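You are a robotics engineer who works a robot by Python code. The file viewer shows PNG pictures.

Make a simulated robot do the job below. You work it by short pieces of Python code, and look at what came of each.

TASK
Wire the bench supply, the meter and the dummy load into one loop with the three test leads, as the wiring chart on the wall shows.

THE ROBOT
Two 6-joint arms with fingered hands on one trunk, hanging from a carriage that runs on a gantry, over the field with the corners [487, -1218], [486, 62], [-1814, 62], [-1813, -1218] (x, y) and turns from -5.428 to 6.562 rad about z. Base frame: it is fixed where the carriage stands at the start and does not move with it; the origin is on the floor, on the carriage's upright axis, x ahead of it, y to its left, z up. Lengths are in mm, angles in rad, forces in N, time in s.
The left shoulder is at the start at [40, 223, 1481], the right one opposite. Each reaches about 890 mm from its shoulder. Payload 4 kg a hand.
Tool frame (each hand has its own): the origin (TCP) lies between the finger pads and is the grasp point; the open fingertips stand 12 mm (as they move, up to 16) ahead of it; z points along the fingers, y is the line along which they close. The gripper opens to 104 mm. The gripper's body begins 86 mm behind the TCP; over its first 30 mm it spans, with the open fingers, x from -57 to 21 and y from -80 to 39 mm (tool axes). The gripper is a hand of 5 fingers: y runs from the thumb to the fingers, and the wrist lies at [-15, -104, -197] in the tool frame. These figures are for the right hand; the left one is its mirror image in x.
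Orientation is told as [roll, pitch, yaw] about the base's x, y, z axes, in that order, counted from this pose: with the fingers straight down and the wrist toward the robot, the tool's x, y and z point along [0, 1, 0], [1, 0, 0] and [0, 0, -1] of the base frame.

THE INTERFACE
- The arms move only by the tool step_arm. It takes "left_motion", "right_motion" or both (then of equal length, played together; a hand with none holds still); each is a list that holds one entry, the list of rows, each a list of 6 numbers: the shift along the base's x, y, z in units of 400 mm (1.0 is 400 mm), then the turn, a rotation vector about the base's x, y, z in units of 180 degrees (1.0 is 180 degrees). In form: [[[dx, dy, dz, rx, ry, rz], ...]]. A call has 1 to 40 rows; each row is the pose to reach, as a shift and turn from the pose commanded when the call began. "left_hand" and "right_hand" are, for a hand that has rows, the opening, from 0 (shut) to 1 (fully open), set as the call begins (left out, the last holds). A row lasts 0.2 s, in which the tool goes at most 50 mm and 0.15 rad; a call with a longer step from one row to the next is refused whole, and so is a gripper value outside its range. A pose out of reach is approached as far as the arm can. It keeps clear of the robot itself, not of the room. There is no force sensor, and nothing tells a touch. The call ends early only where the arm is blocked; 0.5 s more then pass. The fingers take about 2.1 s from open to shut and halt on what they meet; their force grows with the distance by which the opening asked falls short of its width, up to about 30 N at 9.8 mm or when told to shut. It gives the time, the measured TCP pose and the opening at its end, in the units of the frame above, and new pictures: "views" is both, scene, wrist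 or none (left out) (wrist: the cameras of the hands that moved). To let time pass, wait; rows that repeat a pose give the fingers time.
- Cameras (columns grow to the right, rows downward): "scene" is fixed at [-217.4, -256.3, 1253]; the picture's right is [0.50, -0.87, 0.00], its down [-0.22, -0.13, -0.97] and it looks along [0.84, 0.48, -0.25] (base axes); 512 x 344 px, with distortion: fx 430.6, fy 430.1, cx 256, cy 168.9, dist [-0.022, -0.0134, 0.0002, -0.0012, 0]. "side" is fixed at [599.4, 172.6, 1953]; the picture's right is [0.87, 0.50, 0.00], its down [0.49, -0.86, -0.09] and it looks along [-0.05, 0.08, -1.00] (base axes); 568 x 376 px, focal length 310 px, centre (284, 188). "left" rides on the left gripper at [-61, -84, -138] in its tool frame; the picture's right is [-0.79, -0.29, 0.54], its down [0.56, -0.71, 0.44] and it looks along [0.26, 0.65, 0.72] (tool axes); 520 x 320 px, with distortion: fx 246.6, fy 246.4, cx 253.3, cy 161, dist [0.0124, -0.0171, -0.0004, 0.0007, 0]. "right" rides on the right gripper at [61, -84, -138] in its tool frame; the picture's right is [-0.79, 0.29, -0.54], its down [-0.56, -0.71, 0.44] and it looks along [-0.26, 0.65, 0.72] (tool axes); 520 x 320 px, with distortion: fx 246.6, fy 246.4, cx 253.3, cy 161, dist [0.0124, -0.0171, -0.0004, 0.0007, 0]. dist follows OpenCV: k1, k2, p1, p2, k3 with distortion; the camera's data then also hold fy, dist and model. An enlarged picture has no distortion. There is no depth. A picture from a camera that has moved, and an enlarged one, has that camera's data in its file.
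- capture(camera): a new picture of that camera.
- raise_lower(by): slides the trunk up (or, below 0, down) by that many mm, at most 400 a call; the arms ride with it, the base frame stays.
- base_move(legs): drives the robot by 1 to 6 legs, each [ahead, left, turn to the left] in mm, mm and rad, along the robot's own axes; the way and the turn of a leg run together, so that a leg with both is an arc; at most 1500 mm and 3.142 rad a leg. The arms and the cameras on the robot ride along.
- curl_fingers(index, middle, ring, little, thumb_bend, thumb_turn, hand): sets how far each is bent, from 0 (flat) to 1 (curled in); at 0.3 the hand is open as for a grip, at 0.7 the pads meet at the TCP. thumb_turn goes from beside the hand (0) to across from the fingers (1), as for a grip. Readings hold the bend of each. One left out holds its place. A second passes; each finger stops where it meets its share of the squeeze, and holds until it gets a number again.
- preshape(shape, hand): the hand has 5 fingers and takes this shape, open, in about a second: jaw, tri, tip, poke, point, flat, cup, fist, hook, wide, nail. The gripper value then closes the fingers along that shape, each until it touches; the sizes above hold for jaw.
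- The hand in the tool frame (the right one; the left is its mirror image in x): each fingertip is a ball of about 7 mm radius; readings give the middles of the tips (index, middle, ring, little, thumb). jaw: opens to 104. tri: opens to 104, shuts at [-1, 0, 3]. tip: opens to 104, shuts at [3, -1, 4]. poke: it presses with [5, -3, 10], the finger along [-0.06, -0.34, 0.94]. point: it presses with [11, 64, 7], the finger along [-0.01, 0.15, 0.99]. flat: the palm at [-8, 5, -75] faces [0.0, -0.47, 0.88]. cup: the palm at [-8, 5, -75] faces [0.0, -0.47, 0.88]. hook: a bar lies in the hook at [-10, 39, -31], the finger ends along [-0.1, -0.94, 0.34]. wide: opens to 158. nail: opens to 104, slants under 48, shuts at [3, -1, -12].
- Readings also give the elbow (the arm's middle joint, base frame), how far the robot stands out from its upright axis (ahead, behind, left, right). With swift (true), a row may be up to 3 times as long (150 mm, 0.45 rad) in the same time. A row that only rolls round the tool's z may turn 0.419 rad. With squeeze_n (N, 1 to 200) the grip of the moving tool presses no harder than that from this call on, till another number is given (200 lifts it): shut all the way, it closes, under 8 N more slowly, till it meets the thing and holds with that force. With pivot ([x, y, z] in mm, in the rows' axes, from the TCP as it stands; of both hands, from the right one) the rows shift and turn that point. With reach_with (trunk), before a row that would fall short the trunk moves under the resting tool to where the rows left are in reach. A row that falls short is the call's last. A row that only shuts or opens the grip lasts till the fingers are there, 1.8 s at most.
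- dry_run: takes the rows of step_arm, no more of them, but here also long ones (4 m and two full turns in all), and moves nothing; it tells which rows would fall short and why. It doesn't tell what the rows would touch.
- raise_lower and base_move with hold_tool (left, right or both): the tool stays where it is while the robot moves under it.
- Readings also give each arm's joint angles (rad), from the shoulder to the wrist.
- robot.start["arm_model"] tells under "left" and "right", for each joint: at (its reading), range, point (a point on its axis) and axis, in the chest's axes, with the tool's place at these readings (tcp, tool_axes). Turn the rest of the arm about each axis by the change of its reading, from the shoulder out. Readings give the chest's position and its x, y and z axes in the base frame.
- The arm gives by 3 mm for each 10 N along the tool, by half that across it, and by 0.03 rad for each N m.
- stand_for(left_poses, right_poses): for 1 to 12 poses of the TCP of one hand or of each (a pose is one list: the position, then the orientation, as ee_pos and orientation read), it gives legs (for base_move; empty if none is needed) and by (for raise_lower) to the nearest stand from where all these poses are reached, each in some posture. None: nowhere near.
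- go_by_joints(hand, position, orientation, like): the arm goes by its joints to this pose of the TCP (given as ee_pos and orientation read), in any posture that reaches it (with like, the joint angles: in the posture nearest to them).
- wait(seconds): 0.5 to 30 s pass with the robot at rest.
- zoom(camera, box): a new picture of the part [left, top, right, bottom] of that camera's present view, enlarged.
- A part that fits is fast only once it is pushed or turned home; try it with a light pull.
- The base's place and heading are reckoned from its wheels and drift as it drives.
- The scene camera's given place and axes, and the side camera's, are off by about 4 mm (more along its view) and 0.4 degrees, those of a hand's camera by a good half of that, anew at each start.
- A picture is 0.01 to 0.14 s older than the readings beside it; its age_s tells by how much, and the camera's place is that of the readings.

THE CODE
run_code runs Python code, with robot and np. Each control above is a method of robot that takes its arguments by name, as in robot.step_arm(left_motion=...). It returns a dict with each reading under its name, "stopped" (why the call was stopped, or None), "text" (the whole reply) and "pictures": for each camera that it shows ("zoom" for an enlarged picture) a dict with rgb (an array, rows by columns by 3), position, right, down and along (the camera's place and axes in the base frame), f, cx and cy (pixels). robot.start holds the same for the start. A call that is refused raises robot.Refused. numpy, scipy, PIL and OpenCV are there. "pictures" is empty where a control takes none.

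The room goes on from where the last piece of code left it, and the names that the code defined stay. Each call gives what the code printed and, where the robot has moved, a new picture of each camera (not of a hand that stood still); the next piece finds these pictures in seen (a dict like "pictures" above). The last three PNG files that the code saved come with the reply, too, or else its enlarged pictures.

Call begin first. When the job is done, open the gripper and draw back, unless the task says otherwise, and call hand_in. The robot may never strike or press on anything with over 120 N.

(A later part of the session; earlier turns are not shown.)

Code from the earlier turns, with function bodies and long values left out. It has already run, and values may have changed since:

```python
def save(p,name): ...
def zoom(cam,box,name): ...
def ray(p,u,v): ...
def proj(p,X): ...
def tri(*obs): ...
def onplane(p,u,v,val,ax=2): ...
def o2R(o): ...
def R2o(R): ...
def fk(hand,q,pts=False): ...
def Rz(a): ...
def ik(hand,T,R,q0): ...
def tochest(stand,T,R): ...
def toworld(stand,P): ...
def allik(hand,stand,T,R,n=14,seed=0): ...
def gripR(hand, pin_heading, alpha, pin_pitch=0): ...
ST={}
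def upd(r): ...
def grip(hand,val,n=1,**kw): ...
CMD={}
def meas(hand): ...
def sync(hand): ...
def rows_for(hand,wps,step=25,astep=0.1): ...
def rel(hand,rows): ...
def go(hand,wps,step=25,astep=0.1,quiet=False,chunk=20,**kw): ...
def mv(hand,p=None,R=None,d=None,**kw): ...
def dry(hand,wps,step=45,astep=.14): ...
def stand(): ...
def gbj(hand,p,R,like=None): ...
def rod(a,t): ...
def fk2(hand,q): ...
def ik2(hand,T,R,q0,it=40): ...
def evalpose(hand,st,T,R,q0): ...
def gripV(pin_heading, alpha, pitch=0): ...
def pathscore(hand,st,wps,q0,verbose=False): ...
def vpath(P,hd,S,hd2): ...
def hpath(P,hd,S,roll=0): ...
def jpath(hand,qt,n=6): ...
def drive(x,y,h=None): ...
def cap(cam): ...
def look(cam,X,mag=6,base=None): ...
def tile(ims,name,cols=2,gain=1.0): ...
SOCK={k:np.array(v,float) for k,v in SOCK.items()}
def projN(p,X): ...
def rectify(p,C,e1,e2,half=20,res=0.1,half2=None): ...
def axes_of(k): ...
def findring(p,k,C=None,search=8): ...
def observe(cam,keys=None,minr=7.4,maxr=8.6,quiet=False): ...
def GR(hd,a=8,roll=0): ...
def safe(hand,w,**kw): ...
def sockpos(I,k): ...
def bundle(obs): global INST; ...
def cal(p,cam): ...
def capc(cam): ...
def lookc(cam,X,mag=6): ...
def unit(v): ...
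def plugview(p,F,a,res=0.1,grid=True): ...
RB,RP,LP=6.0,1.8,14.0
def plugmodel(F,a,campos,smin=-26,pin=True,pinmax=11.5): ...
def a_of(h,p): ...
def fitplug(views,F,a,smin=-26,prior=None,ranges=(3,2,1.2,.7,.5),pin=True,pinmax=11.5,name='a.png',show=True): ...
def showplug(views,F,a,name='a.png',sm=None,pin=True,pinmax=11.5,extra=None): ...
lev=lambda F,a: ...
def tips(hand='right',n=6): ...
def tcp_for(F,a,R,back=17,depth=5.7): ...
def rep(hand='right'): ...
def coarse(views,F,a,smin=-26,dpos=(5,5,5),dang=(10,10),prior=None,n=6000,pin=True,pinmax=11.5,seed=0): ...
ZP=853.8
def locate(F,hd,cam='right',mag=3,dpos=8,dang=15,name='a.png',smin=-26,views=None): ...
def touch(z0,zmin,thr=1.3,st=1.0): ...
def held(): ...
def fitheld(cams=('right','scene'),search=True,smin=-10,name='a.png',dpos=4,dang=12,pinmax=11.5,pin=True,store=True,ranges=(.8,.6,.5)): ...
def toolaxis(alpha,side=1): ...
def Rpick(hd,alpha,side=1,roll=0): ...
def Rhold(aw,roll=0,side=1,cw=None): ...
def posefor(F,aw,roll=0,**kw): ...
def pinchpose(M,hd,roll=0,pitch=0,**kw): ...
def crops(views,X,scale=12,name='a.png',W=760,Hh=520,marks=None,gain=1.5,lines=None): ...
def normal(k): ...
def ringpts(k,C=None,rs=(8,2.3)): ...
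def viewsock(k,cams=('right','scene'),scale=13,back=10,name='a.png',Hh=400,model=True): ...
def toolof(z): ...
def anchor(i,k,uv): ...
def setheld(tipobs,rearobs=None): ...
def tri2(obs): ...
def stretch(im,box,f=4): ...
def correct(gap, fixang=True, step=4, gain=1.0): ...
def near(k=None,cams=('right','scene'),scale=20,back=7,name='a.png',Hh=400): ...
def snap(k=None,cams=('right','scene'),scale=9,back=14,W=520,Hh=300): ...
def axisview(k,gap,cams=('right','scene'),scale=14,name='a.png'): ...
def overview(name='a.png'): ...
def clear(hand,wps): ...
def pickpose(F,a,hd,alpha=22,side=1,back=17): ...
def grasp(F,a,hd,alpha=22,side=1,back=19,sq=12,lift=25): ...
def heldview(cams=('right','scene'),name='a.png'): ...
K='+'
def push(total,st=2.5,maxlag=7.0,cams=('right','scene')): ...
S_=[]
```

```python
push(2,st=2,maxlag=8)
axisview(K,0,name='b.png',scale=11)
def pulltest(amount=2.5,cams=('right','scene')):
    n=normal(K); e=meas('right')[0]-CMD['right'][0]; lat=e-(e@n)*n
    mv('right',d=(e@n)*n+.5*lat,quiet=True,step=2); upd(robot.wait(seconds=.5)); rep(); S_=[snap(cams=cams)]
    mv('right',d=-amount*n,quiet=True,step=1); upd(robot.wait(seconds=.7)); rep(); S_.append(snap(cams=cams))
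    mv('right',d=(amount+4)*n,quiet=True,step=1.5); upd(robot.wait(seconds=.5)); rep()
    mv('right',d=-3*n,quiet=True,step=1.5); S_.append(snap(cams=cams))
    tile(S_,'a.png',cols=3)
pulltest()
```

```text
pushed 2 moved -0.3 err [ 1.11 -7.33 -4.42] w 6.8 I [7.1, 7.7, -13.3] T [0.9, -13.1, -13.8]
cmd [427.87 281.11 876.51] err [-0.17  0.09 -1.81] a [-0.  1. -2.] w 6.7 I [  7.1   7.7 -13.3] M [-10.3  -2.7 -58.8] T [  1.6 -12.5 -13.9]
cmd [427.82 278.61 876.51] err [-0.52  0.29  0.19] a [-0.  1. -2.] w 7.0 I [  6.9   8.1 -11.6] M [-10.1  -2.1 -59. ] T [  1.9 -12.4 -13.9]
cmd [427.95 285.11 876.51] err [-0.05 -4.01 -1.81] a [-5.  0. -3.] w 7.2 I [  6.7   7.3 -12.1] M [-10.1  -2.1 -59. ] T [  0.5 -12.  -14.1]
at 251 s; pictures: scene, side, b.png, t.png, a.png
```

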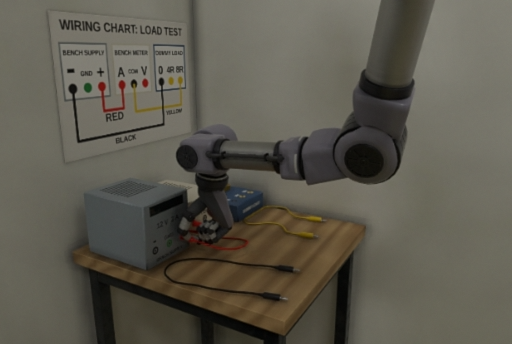

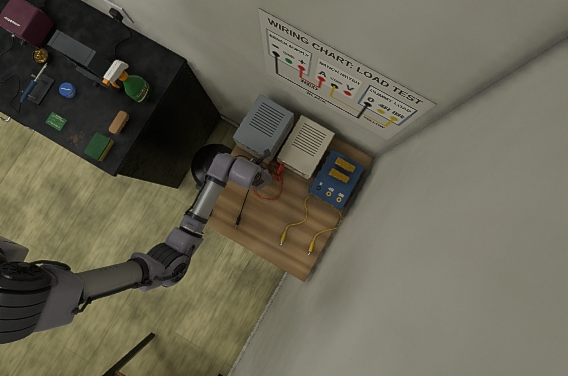

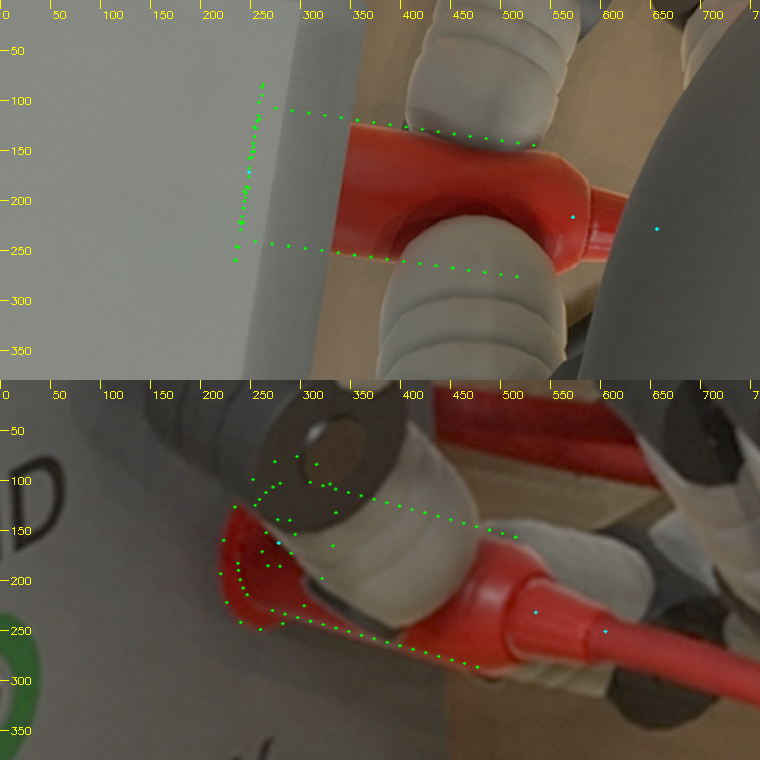

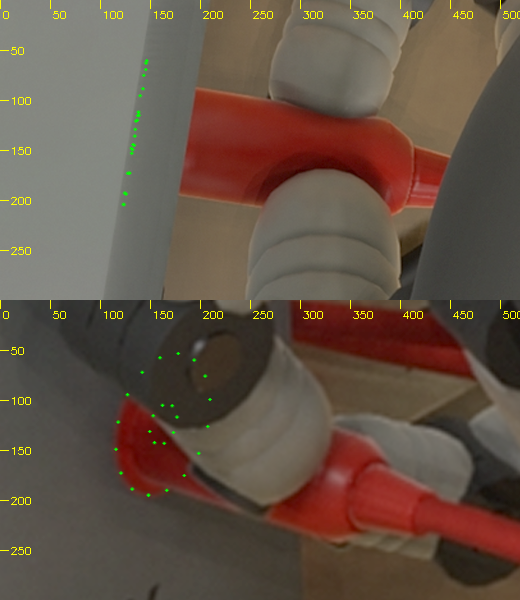

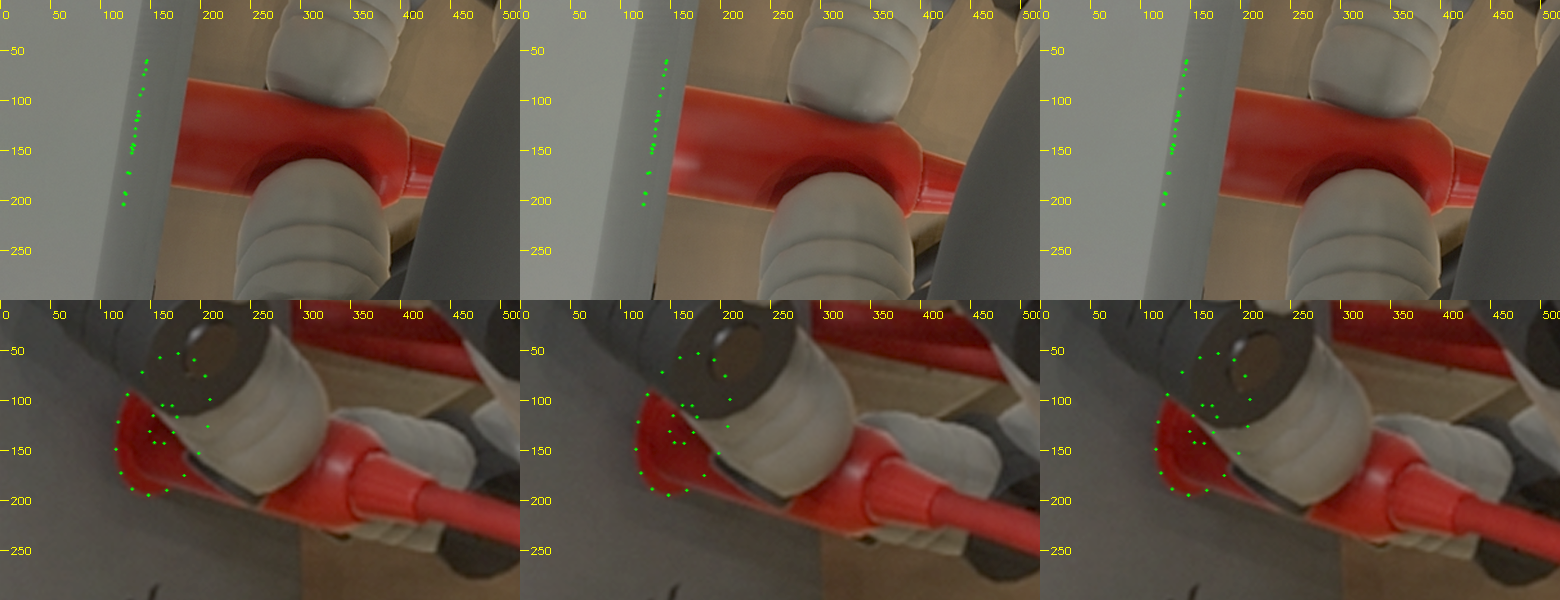

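```python
mv('right',d=[0,-1.5,1.2],quiet=True); rep()
grip('right',0.22); upd(robot.wait(seconds=.5)); rep()
p0=CMD['right'][0]
go('right',[(p0+[3,-6,5],None),(p0+[18,-14,30],None),(p0+[25,-50,75],None)],step=10,quiet=True)
safe('right',[([500,180,960],Rpick(160,15))],step=25)
overview()
axisview('+',0,name='b.png',scale=11)
```

```text
cmd [427.89 280.61 877.71] err [-0.99 -1.31 -1.31] a [-1.  0. -1.] w 5.7 I [  6.5   7.7 -11.7] M [-10.1  -2.1 -59. ] T [  2.1 -11.8 -13.2]
cmd [427.89 280.61 877.71] err [-0.69 -0.61 -0.61] a [-0.  2. -1.] w 24.2 I [  7.9  18.1 -11.7] M [-10.   -4.4 -46.2] T [ -0.4 -20.  -13.6]
right at [500.  180.9 960.7] err [0.  0.9 0.7] aerr [ 1. -4. -3.] q [-0.562, 0.792, 0.0, 1.946, 0.141, -0.84, 1.386] w 24.2
at 260 s; pictures: scene, right, side, a.png, t.png, b.png
```

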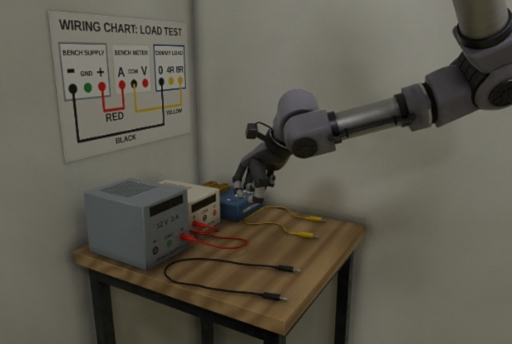

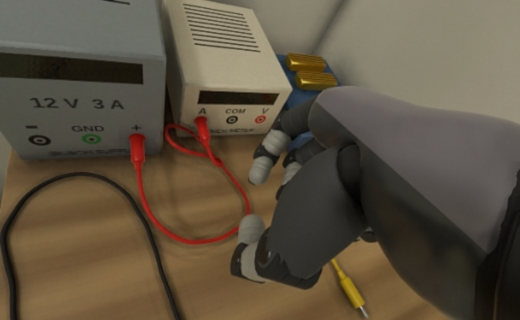

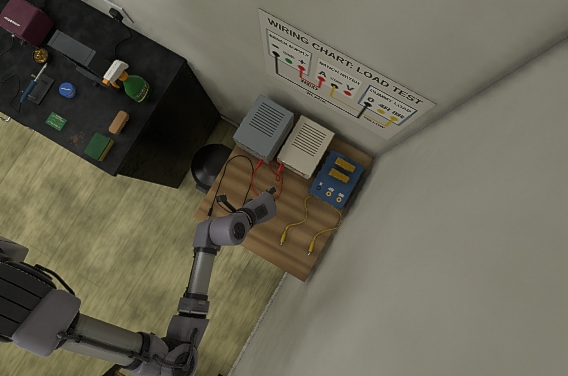

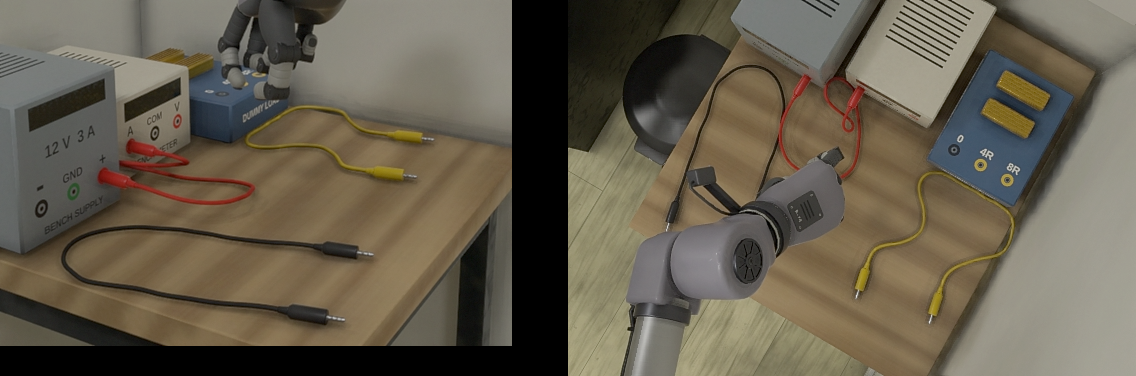

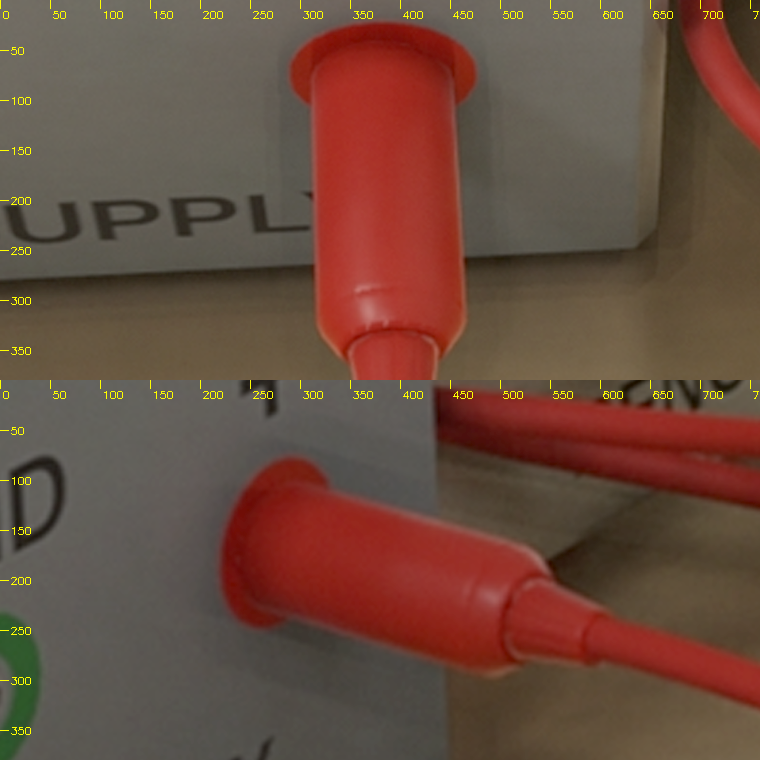

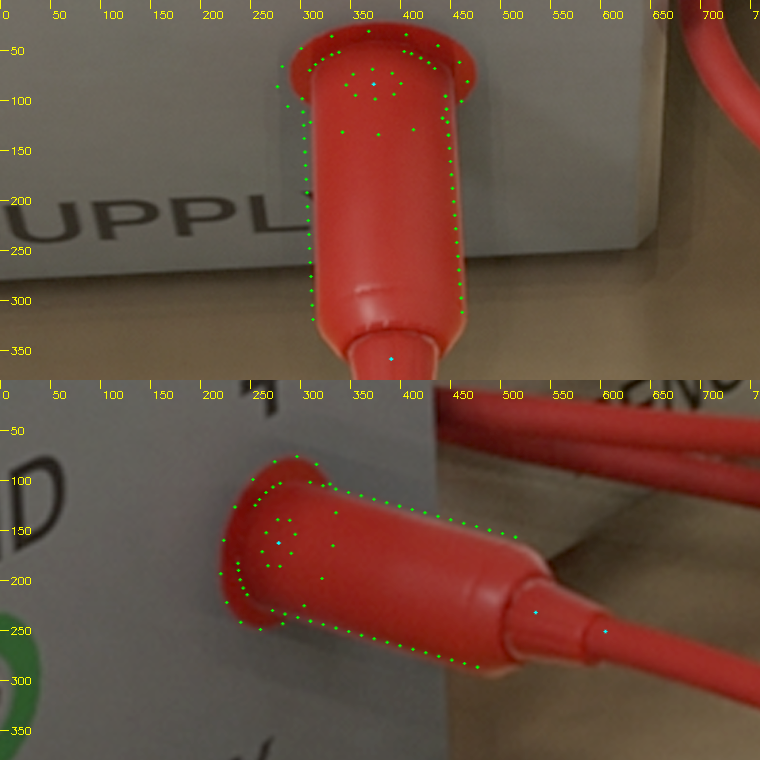

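```python
F,a,hd=locate([368,38,ZP],-77,cam='scene',mag=6,name='a.png')
P,Rg=pickpose(F,a,hd,back=19)
w=[([450,130,950],Rpick(200,18)),([400,90,930],Rpick(245,20)),(P+[0,0,50],Rg)]
clear('right',w+[(P,Rg)]); print(dry('right',w+[(P,Rg)]))
safe('right',w,step=20)
safe('right',[(P+[0,0,18],Rg)],step=10)
F,a,hd=locate(F,hd,smin=-14,name='b.png',dpos=5,dang=6)
```

```text
F [369.01  36.56 853.8 ] head -79.0 pitch 0.0 tip [371.69  22.82 853.8 ] inl 0.48
wall 115 margin 0.36 q [-0.17  0.44  0.    1.59  1.07 -1.62 -1.26] wrist [ 460.  132. 1030.] hous [ 399.  130. 1074.] elbow [ 434. -170. 1140.] cam [ 435.   41. 1001.]
every row is in reach
right at [364.6  53.3 894.3] err [ 0.53 -0.62  0.55] aerr [-0.  6.  1.] q [-0.232, 0.545, 0.0, 1.789, 1.18, -1.644, -1.114] w 24.2
right at [363.7  53.1 860.9] err [-0.37 -0.82 -0.85] aerr [ 3.  0. -3.] q [-0.195, 0.475, 0.0, 1.67, 1.101, -1.632, -1.204] w 24.2
F [364.34  38.3  853.8 ] head -76.8 pitch -0.0 tip [367.54  24.67 853.8 ] inl 0.88
at 267 s; pictures: scene, right, side, a.png, b.png
```

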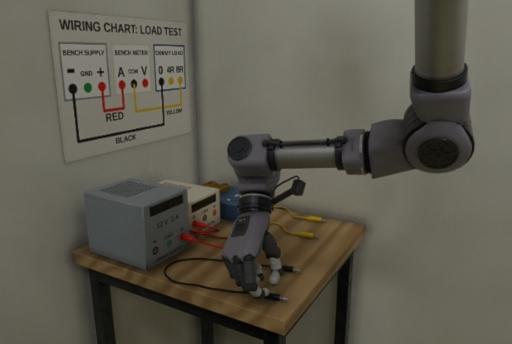

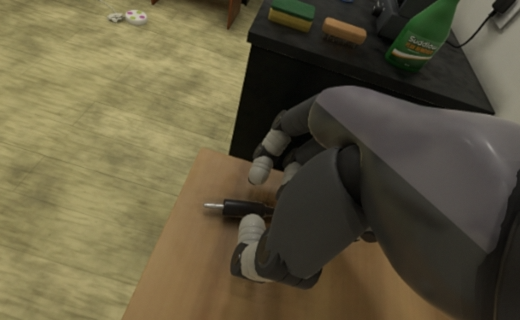

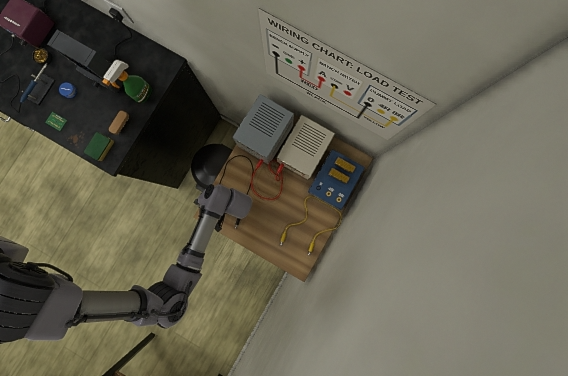

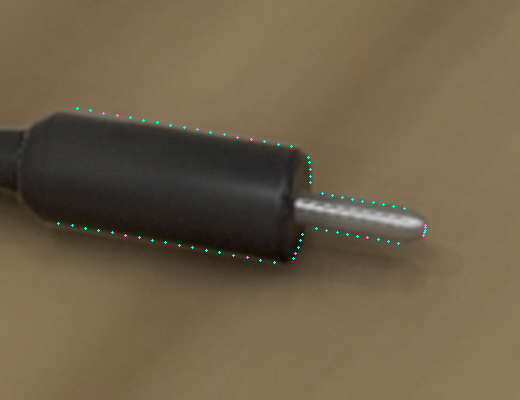

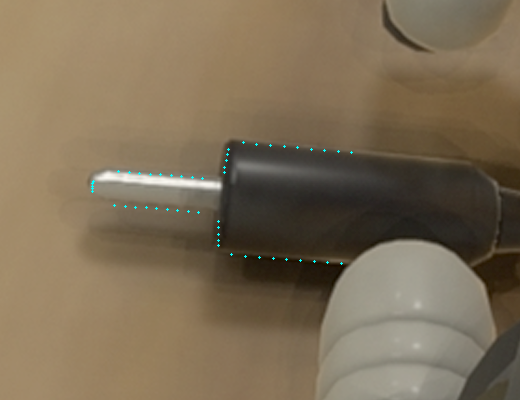

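```python
grasp(F,a,hd,back=18.5,sq=13)
heldview()
```

```text
cmd [358.86  54.98 846.76] err [-0.06  1.22 -1.36] a [ 3.  3. -2.] w 24.2 I [  7.9  18.1 -11.7] M [-10.   -4.4 -46.2] T [ -0.4 -20.  -13.6]
cmd [358.86  54.98 845.76] err [ 0.04  1.32 -0.16] a [ 1.  1. -2.] w 24.2 I [  7.9  18.1 -11.7] M [-10.   -4.4 -46.2] T [ -0.4 -20.  -13.6]
cmd [358.86  54.98 844.76] err [-1.16  0.32 -0.06] a [ 3.  4. -2.] w 24.3 I [  7.9  18.1 -11.7] M [-10.   -4.4 -46.2] T [ -0.4 -20.  -13.6]
cmd [358.86  54.98 843.76] err [-1.36  0.42  1.64] a [ 3.  4. -2.] w 24.0 I [  7.9  18.1 -11.7] M [-10.   -4.4 -46.2] T [ -0.4 -20.  -13.6]
cmd [358.86  54.98 843.76] err [ 0.64 -0.68  0.44] a [ 2.  1. -2.] w 7.9 I [  7.2   8.7 -11.9] M [ -9.3  -3.8 -56.1] T [ -0.3 -13.8 -14. ]
cmd [358.86  54.98 843.76] err [ 1.14 -0.88  0.64] a [ 2.  1. -2.] w 6.1 I [  6.6   7.  -11.7] M [ -9.5  -2.7 -57.8] T [  0.2 -13.5 -13.1]
cmd [358.86  54.98 868.76] err [-0.56  1.32 -1.06] a [ 2.  3. -2.] w 5.8 I [  6.6   7.  -11.7] M [ -9.5  -2.7 -57.8] T [  0.3 -12.8 -12.6]
at 278 s; pictures: scene, right, side, a.png
```

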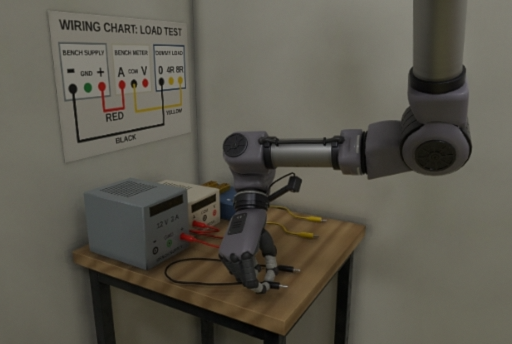

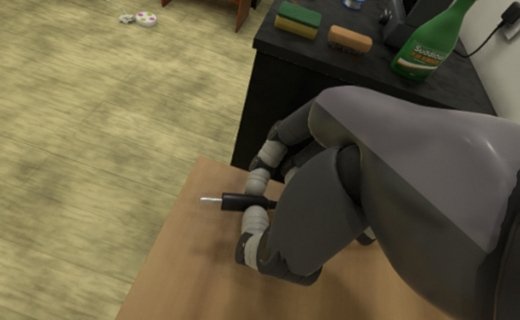

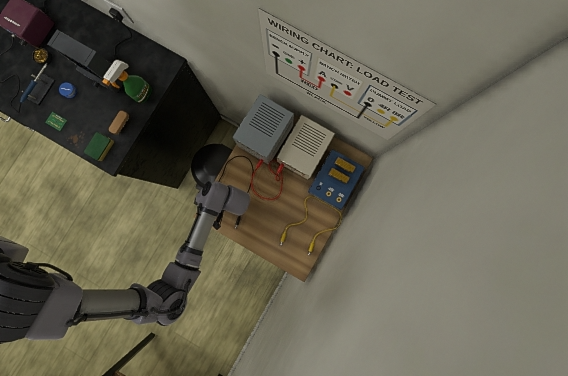

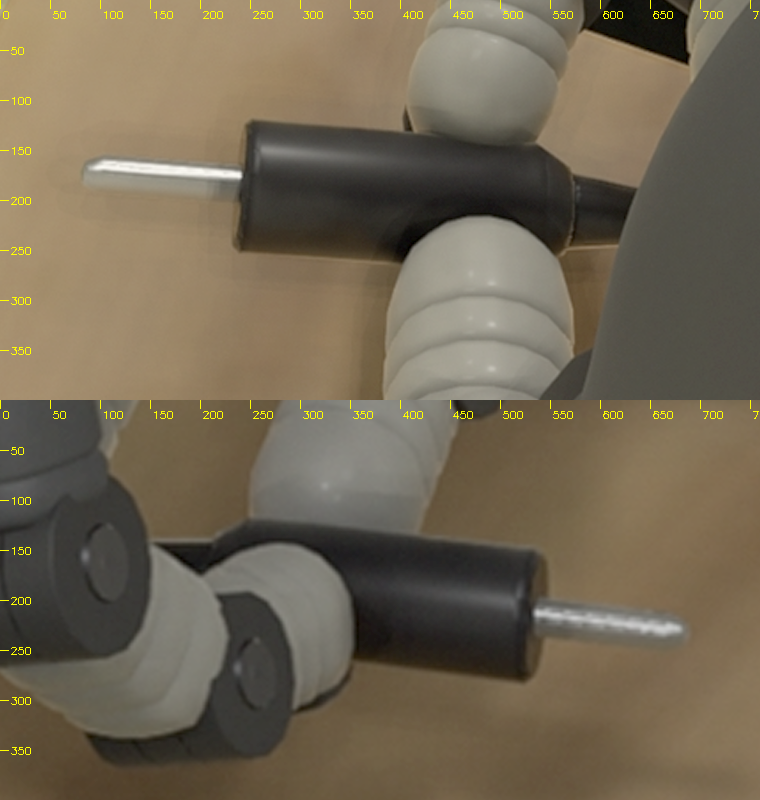

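```python
K='-'
w=[pinchpose([362,58,905],-80),pinchpose([365,80,920],-125),pinchpose([365,110,925],-170),pinchpose([362,135,922],-205,10)]
clear('right',w); safe('right',w,step=15,astep=.08,quiet=True); rep()
i1=[lookc('scene',[420,170,880],2.5),lookc('side',[430,170,880],3)]
w=[pinchpose([357,170,910],-240,20),pinchpose([354,215,895],-271.2,33)]
clear('right',w); safe('right',w,step=15,astep=.08); upd(robot.wait(seconds=1)); rep()
tile(i1+[lookc('scene',[420,170,880],2.5),lookc('side',[430,170,880],3)],'b.png',gain=1.3)
heldview()
```

```text
wall 179 margin 0.36 q [-0.46  0.25  0.    2.02  0.03 -1.09  1.13] wrist [ 383.   42. 1114.] hous [ 311.   25. 1100.] elbow [ 385. -274. 1140.] cam [ 322.  111. 1078.]
cmd [362.31 134.51 911.46] err [-0.51 -0.01 -1.06] a [-2. -3. -1.] w 5.7 I [  6.5   7.8 -12.5] M [ -9.5  -2.7 -57.8] T [  0.9 -12.8 -12.8]
wall 338 margin 0.32 q [-0.09  0.14  0.    1.72  0.05 -1.5   2.18] wrist [ 358.  157. 1101.] hous [ 284.  147. 1095.] elbow [ 335. -159. 1110.] cam [ 380.  240. 1054.]
right at [347.5 214.9 884.1] err [-2.09  0.29 -1.31] aerr [-0. -2. -1.] q [-0.089, 0.138, 0.0, 1.714, 0.045, -1.503, 2.182] w 6.1
cmd [349.59 214.61 885.41] err [-2.09 -0.11 -1.41] a [-1. -4.  0.] w 5.5 I [  6.5   7.8 -12.5] M [ -9.5  -2.7 -57.8] T [  0.7 -13.1 -13.2]
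at 289 s; pictures: scene, right, side, b.png, a.png
```

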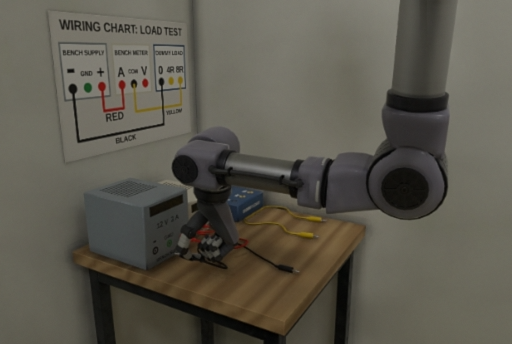

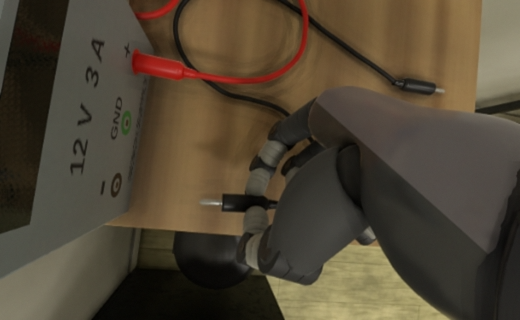

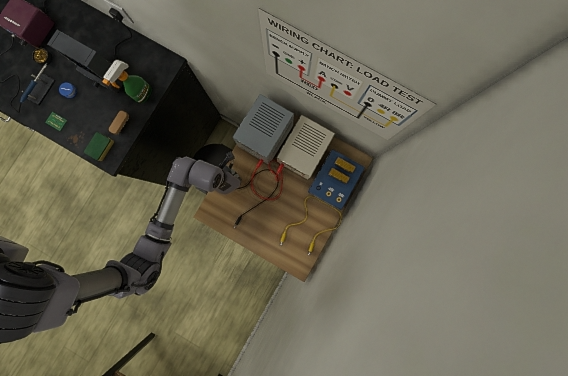

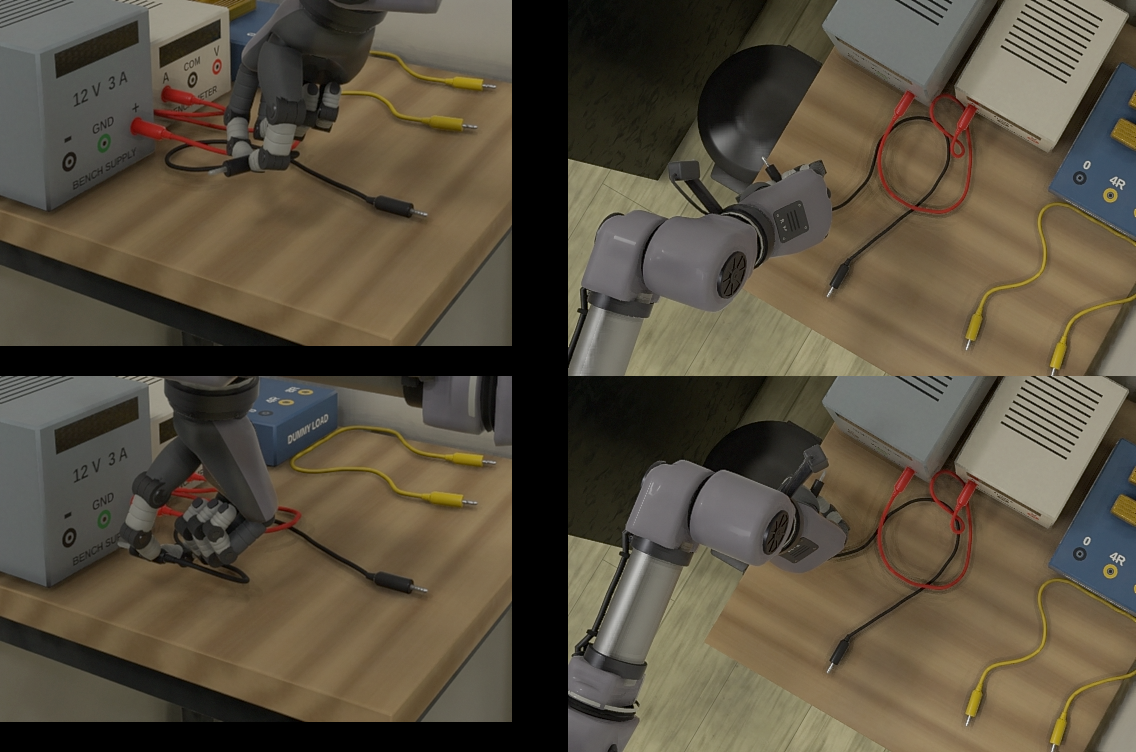

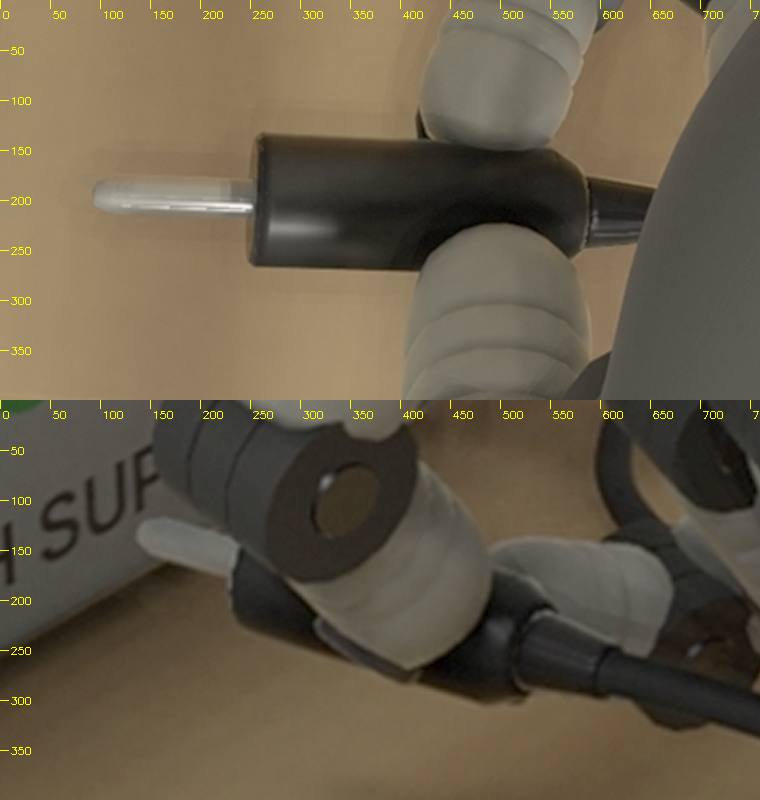

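```python
F,a=setheld([(93,196),(138,131)],[(587,212),(540,249)])
n=normal(K); ROLL=33
pp,RR=posefor(SOCK[K]-(LP+8)*n,n,ROLL)
safe('right',[(pp+[0,-15,2],RR),(pp,RR)],step=8); upd(robot.wait(seconds=1)); rep()
near(scale=12,back=20)
```

```text
rear [352.67 202.83 893.33] [0.27, 1.06] len 44.7
tip [349.89 247.43 895.14] [0.17, 0.69] head 93.6 pitch 2.3 [20.24 -9.3  -1.04] [ 0.86 -0.36  0.37]
gap 53.88 lateral [-2.87  0.06  9.78]
right at [348.7 258.7 877.3] err [-0.46 -0.38  0.44] aerr [ 0.  2. -2.] q [0.072, 0.126, 0.0, 1.522, 0.038, -1.52, 2.238] w 5.5
cmd [349.16 259.08 876.86] err [-0.66 -0.48  0.44] a [ 0.  2. -2.] w 5.5 I [  6.7   6.4 -11.5] M [ -9.5  -2.7 -57.8] T [  1.4 -12.8 -12.6]
model centre [132.56 192.16]
model centre [202.57 145.96]
at 292 s; pictures: scene, right, side, a.png
```

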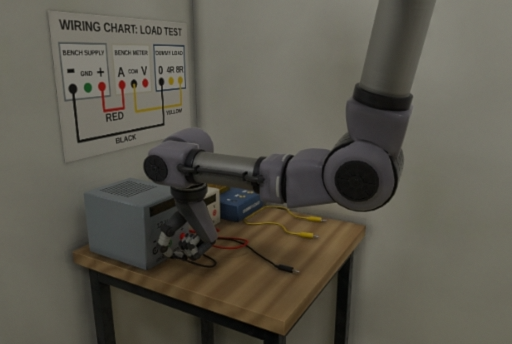

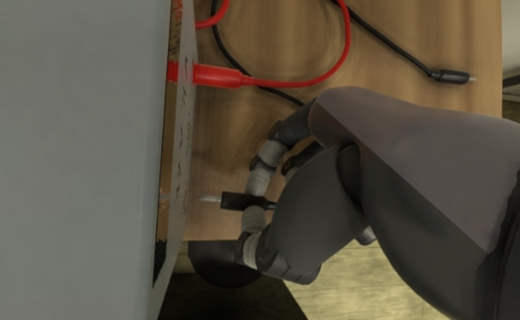

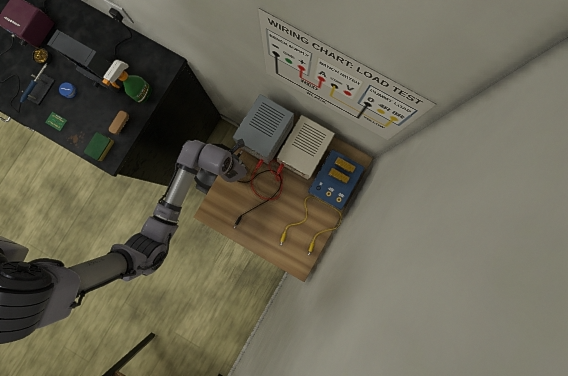

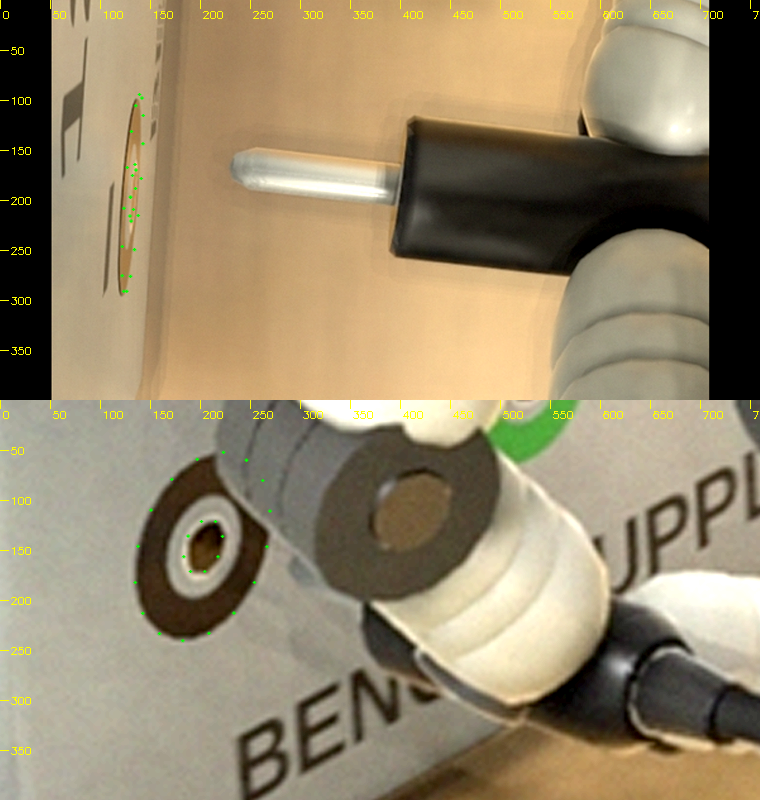

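```python
anchor(0,K,(130,197)); anchor(1,K,(202.6,146))
F,a=setheld([(230,166),(290,167)],[(757,227),(655,291)])
correct(4)
near(scale=14,back=16)
```

```text
anchor 0 [-2.56  4.84]
anchor 1 [0.03 0.04]
rear [351.83 248.94 885.87] [0.25, 1.01] len 44.8
tip [356.31 293.47 884.23] [0.06, 0.23] head 84.3 pitch -2.1 [21.8  -7.84 -2.32] [ 0.89 -0.28  0.37]
gap 7.72 lateral [ 2.61 -0.05 -1.13]
shift [-2.53  3.77  1.13] turn [ 2.1  -0.04  4.58]
cmd [349.39 262.64 876.72] err [-0.49 -0.64 -0.32] a [-2. -2. -1.] w 5.3 I [  6.4   8.3 -11.7] M [ -9.5  -2.7 -57.8] T [ -0.4 -12.3 -12.8]
model centre [152.67 172.82]
model centre [214.4  149.56]
at 294 s; pictures: scene, right, side, a.png
```

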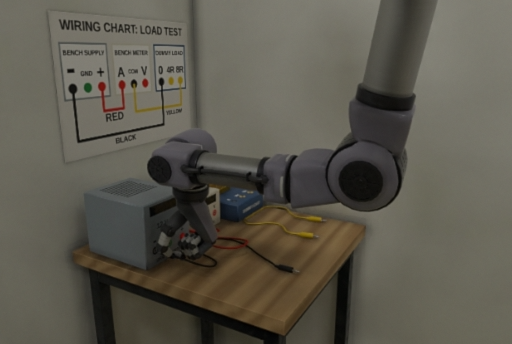

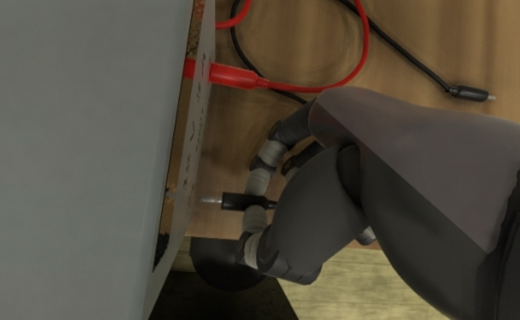

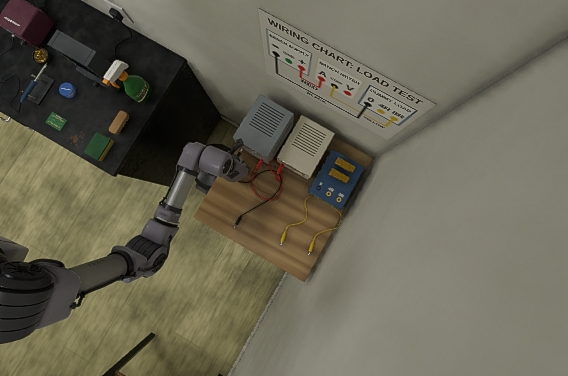

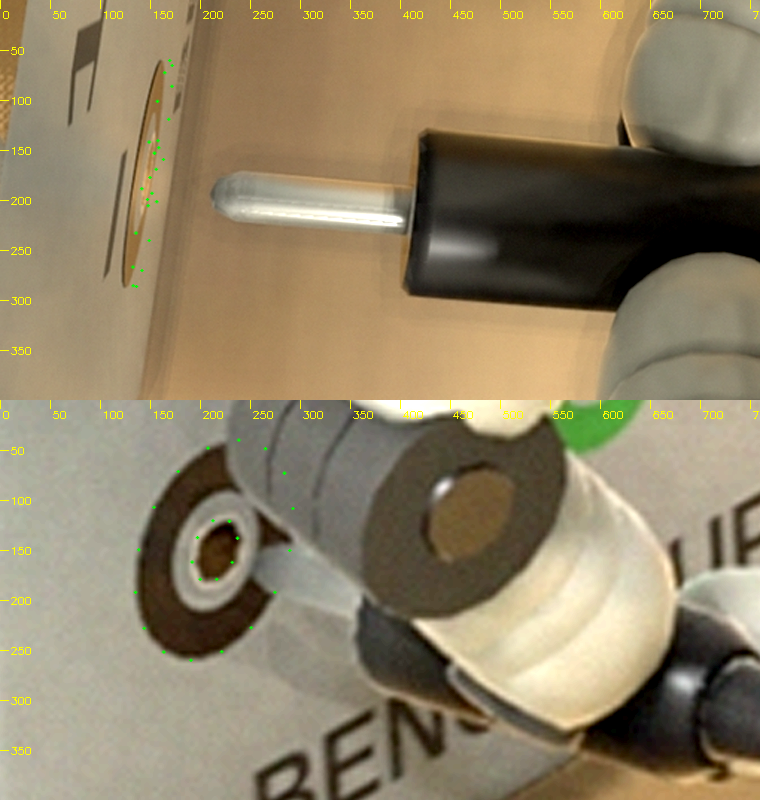

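```python
anchor(0,K,(143,174)); anchor(1,K,(214.4,149.6))
F,a=setheld([(211,195),(250,167)],[(835,246),(722,308)])
correct(1.5)
near()
```

```text
anchor 0 [-9.67  1.18]
anchor 1 [0.   0.04]
rear [353.37 251.46 885.56] [0.4, 1.59] len 45.0
tip [352.83 296.45 885.53] [0.07, 0.29] head 90.7 pitch -0.0 [20.58 -7.83 -1.6 ] [ 0.87 -0.3   0.38]
gap 4.82 lateral [-0.93  0.02  0.17]
shift [ 1.    3.3  -0.17] turn [ 0.04 -0.   -1.86]
cmd [349.3  266.1  876.53] err [-1.4  -0.3   0.17] a [-1. -0. -1.] w 5.3 I [  6.4   8.3 -11.7] M [ -9.5  -2.7 -57.8] T [ -0.4 -12.3 -12.8]
model centre [237.69 187.52]
model centre [276.5  168.47]
at 295 s; pictures: scene, right, side, a.png
```

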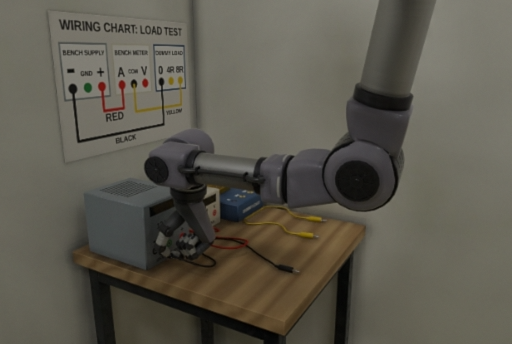

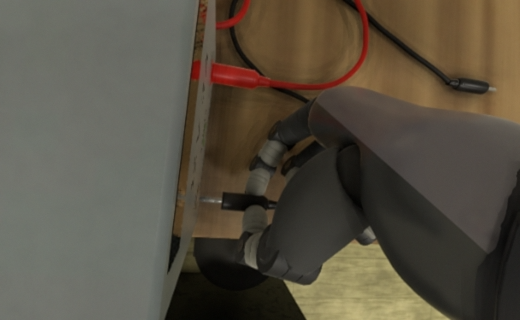

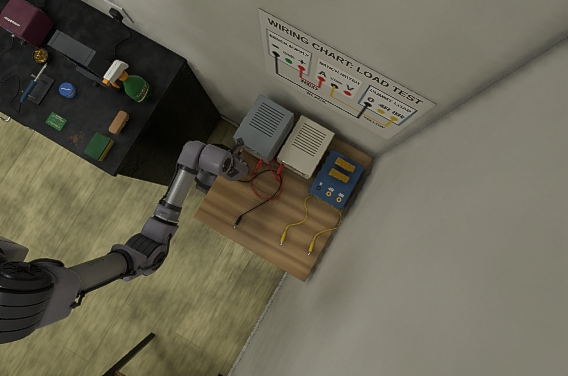

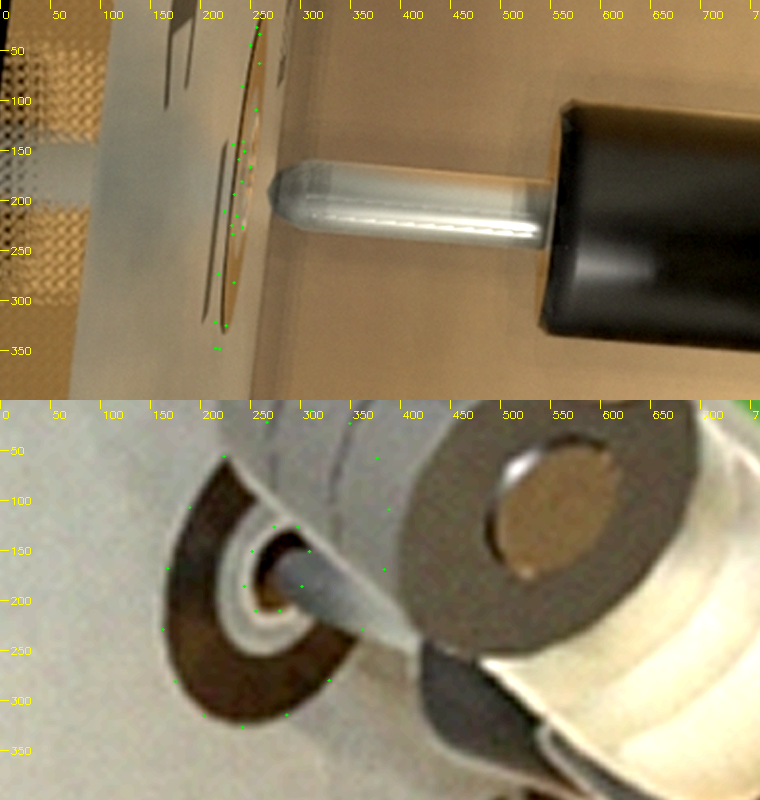

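```python
anchor(0,K,(243.5,173.5)); anchor(1,K,(276.5,168.5))
setheld([(267,193),(281,173)])
correct(0.8,fixang=False)
mv('right',d=n*4,quiet=True,step=1); upd(robot.wait(seconds=.5)); rep()
near()
```

```text
anchor 0 [  5.81 -14.02]
anchor 1 [0.   0.03]
tip [353.01 300.01 885.73] [0.01, 0.06] head 88.9 pitch -0.0 [21.17 -9.26 -1.96] [ 0.87 -0.3   0.38]
gap 1.25 lateral [-0.82  0.02  0.37]
shift [ 0.83  0.43 -0.37] turn [0. 0. 0.]
cmd [350.13 266.53 876.16] err [-1.23  0.87 -1.96] a [-1. -0. -1.] w 5.3 I [  6.4   8.3 -11.7] M [ -9.5  -2.7 -57.8] T [ -0.4 -12.3 -12.8]
cmd [350.21 270.53 876.16] err [-1.01  0.27 -1.26] a [-2. -3. -1.] w 5.5 I [  6.4   8.3 -11.7] M [ -9.5  -2.7 -57.8] T [ -0.4 -12.3 -12.8]
model centre [238.23 187.98]
model centre [276.5  168.47]
at 298 s; pictures: scene, right, side, a.png
```

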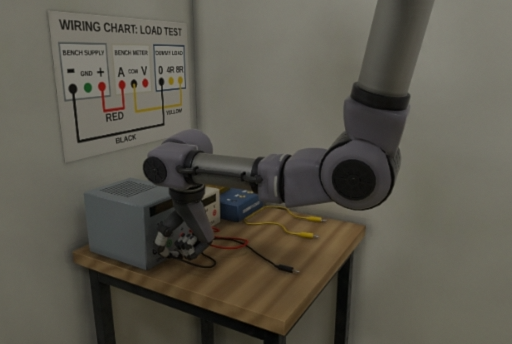

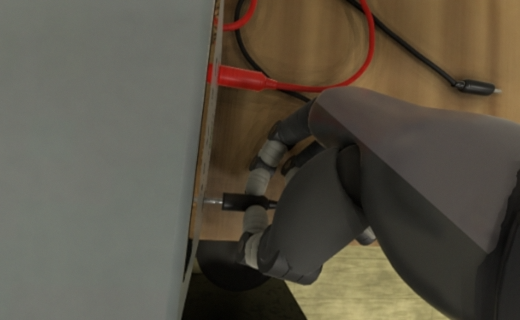

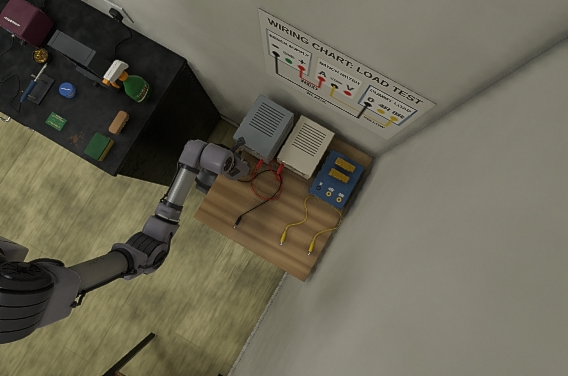

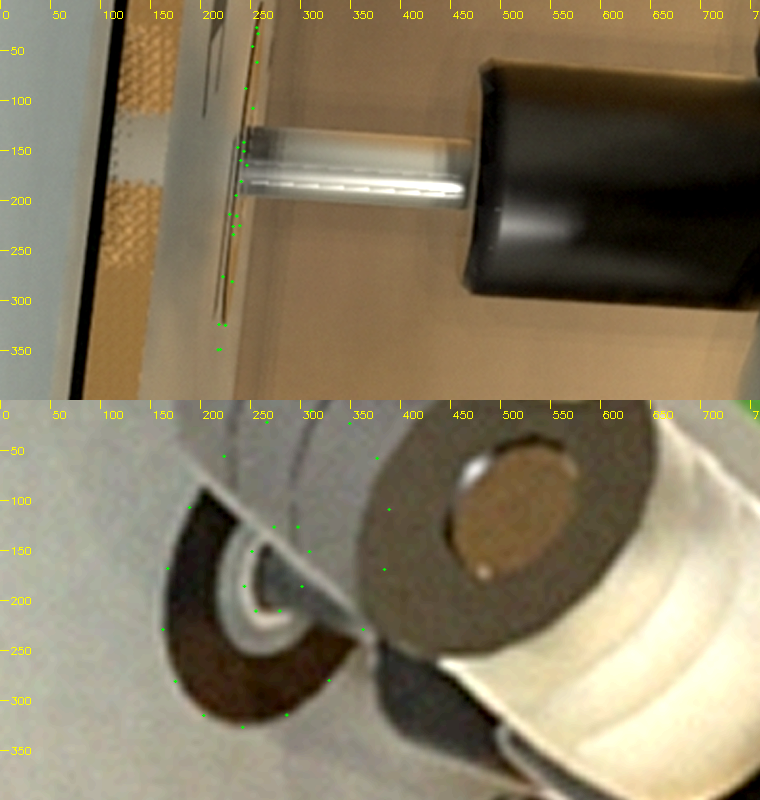

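```python
mv('right',d=[-.6,0,.5],quiet=True)
push(7.5)
mv('right',d=[-.6,0,.8],quiet=True)
push(7.5,maxlag=7)
axisview(K,3,name='b.png',scale=11)
```

```text
pushed 2.5 moved 2.1 err [-0.76 -1.03 -0.76] w 5.4 I [7.1, 6.5, -12.3] T [-0.4, -12.3, -12.8]
pushed 5.0 moved 4.1 err [ 0.59 -1.53  0.54] w 4.9 I [7.1, 6.5, -12.3] T [0.7, -12.9, -13.3]
pushed 7.5 moved 4.9 err [-0.66 -3.23 -1.56] w 4.7 I [7.1, 6.5, -12.3] T [-0.2, -11.3, -13.7]
pushed 2.5 moved 1.2 err [-0.91 -4.03 -1.16] w 4.7 I [7.1, 6.5, -12.3] T [-0.2, -11.3, -13.7]
pushed 5.0 moved 3.2 err [-0.06 -4.53 -2.26] w 5.1 I [7.1, 6.5, -12.3] T [-0.2, -11.3, -13.7]
pushed 7.5 moved 2.7 err [ 0.59 -7.53 -1.86] w 4.9 I [7.1, 6.5, -12.3] T [-0.2, -11.3, -13.7]
at 306 s; pictures: scene, right, side, a.png, t.png, b.png
```

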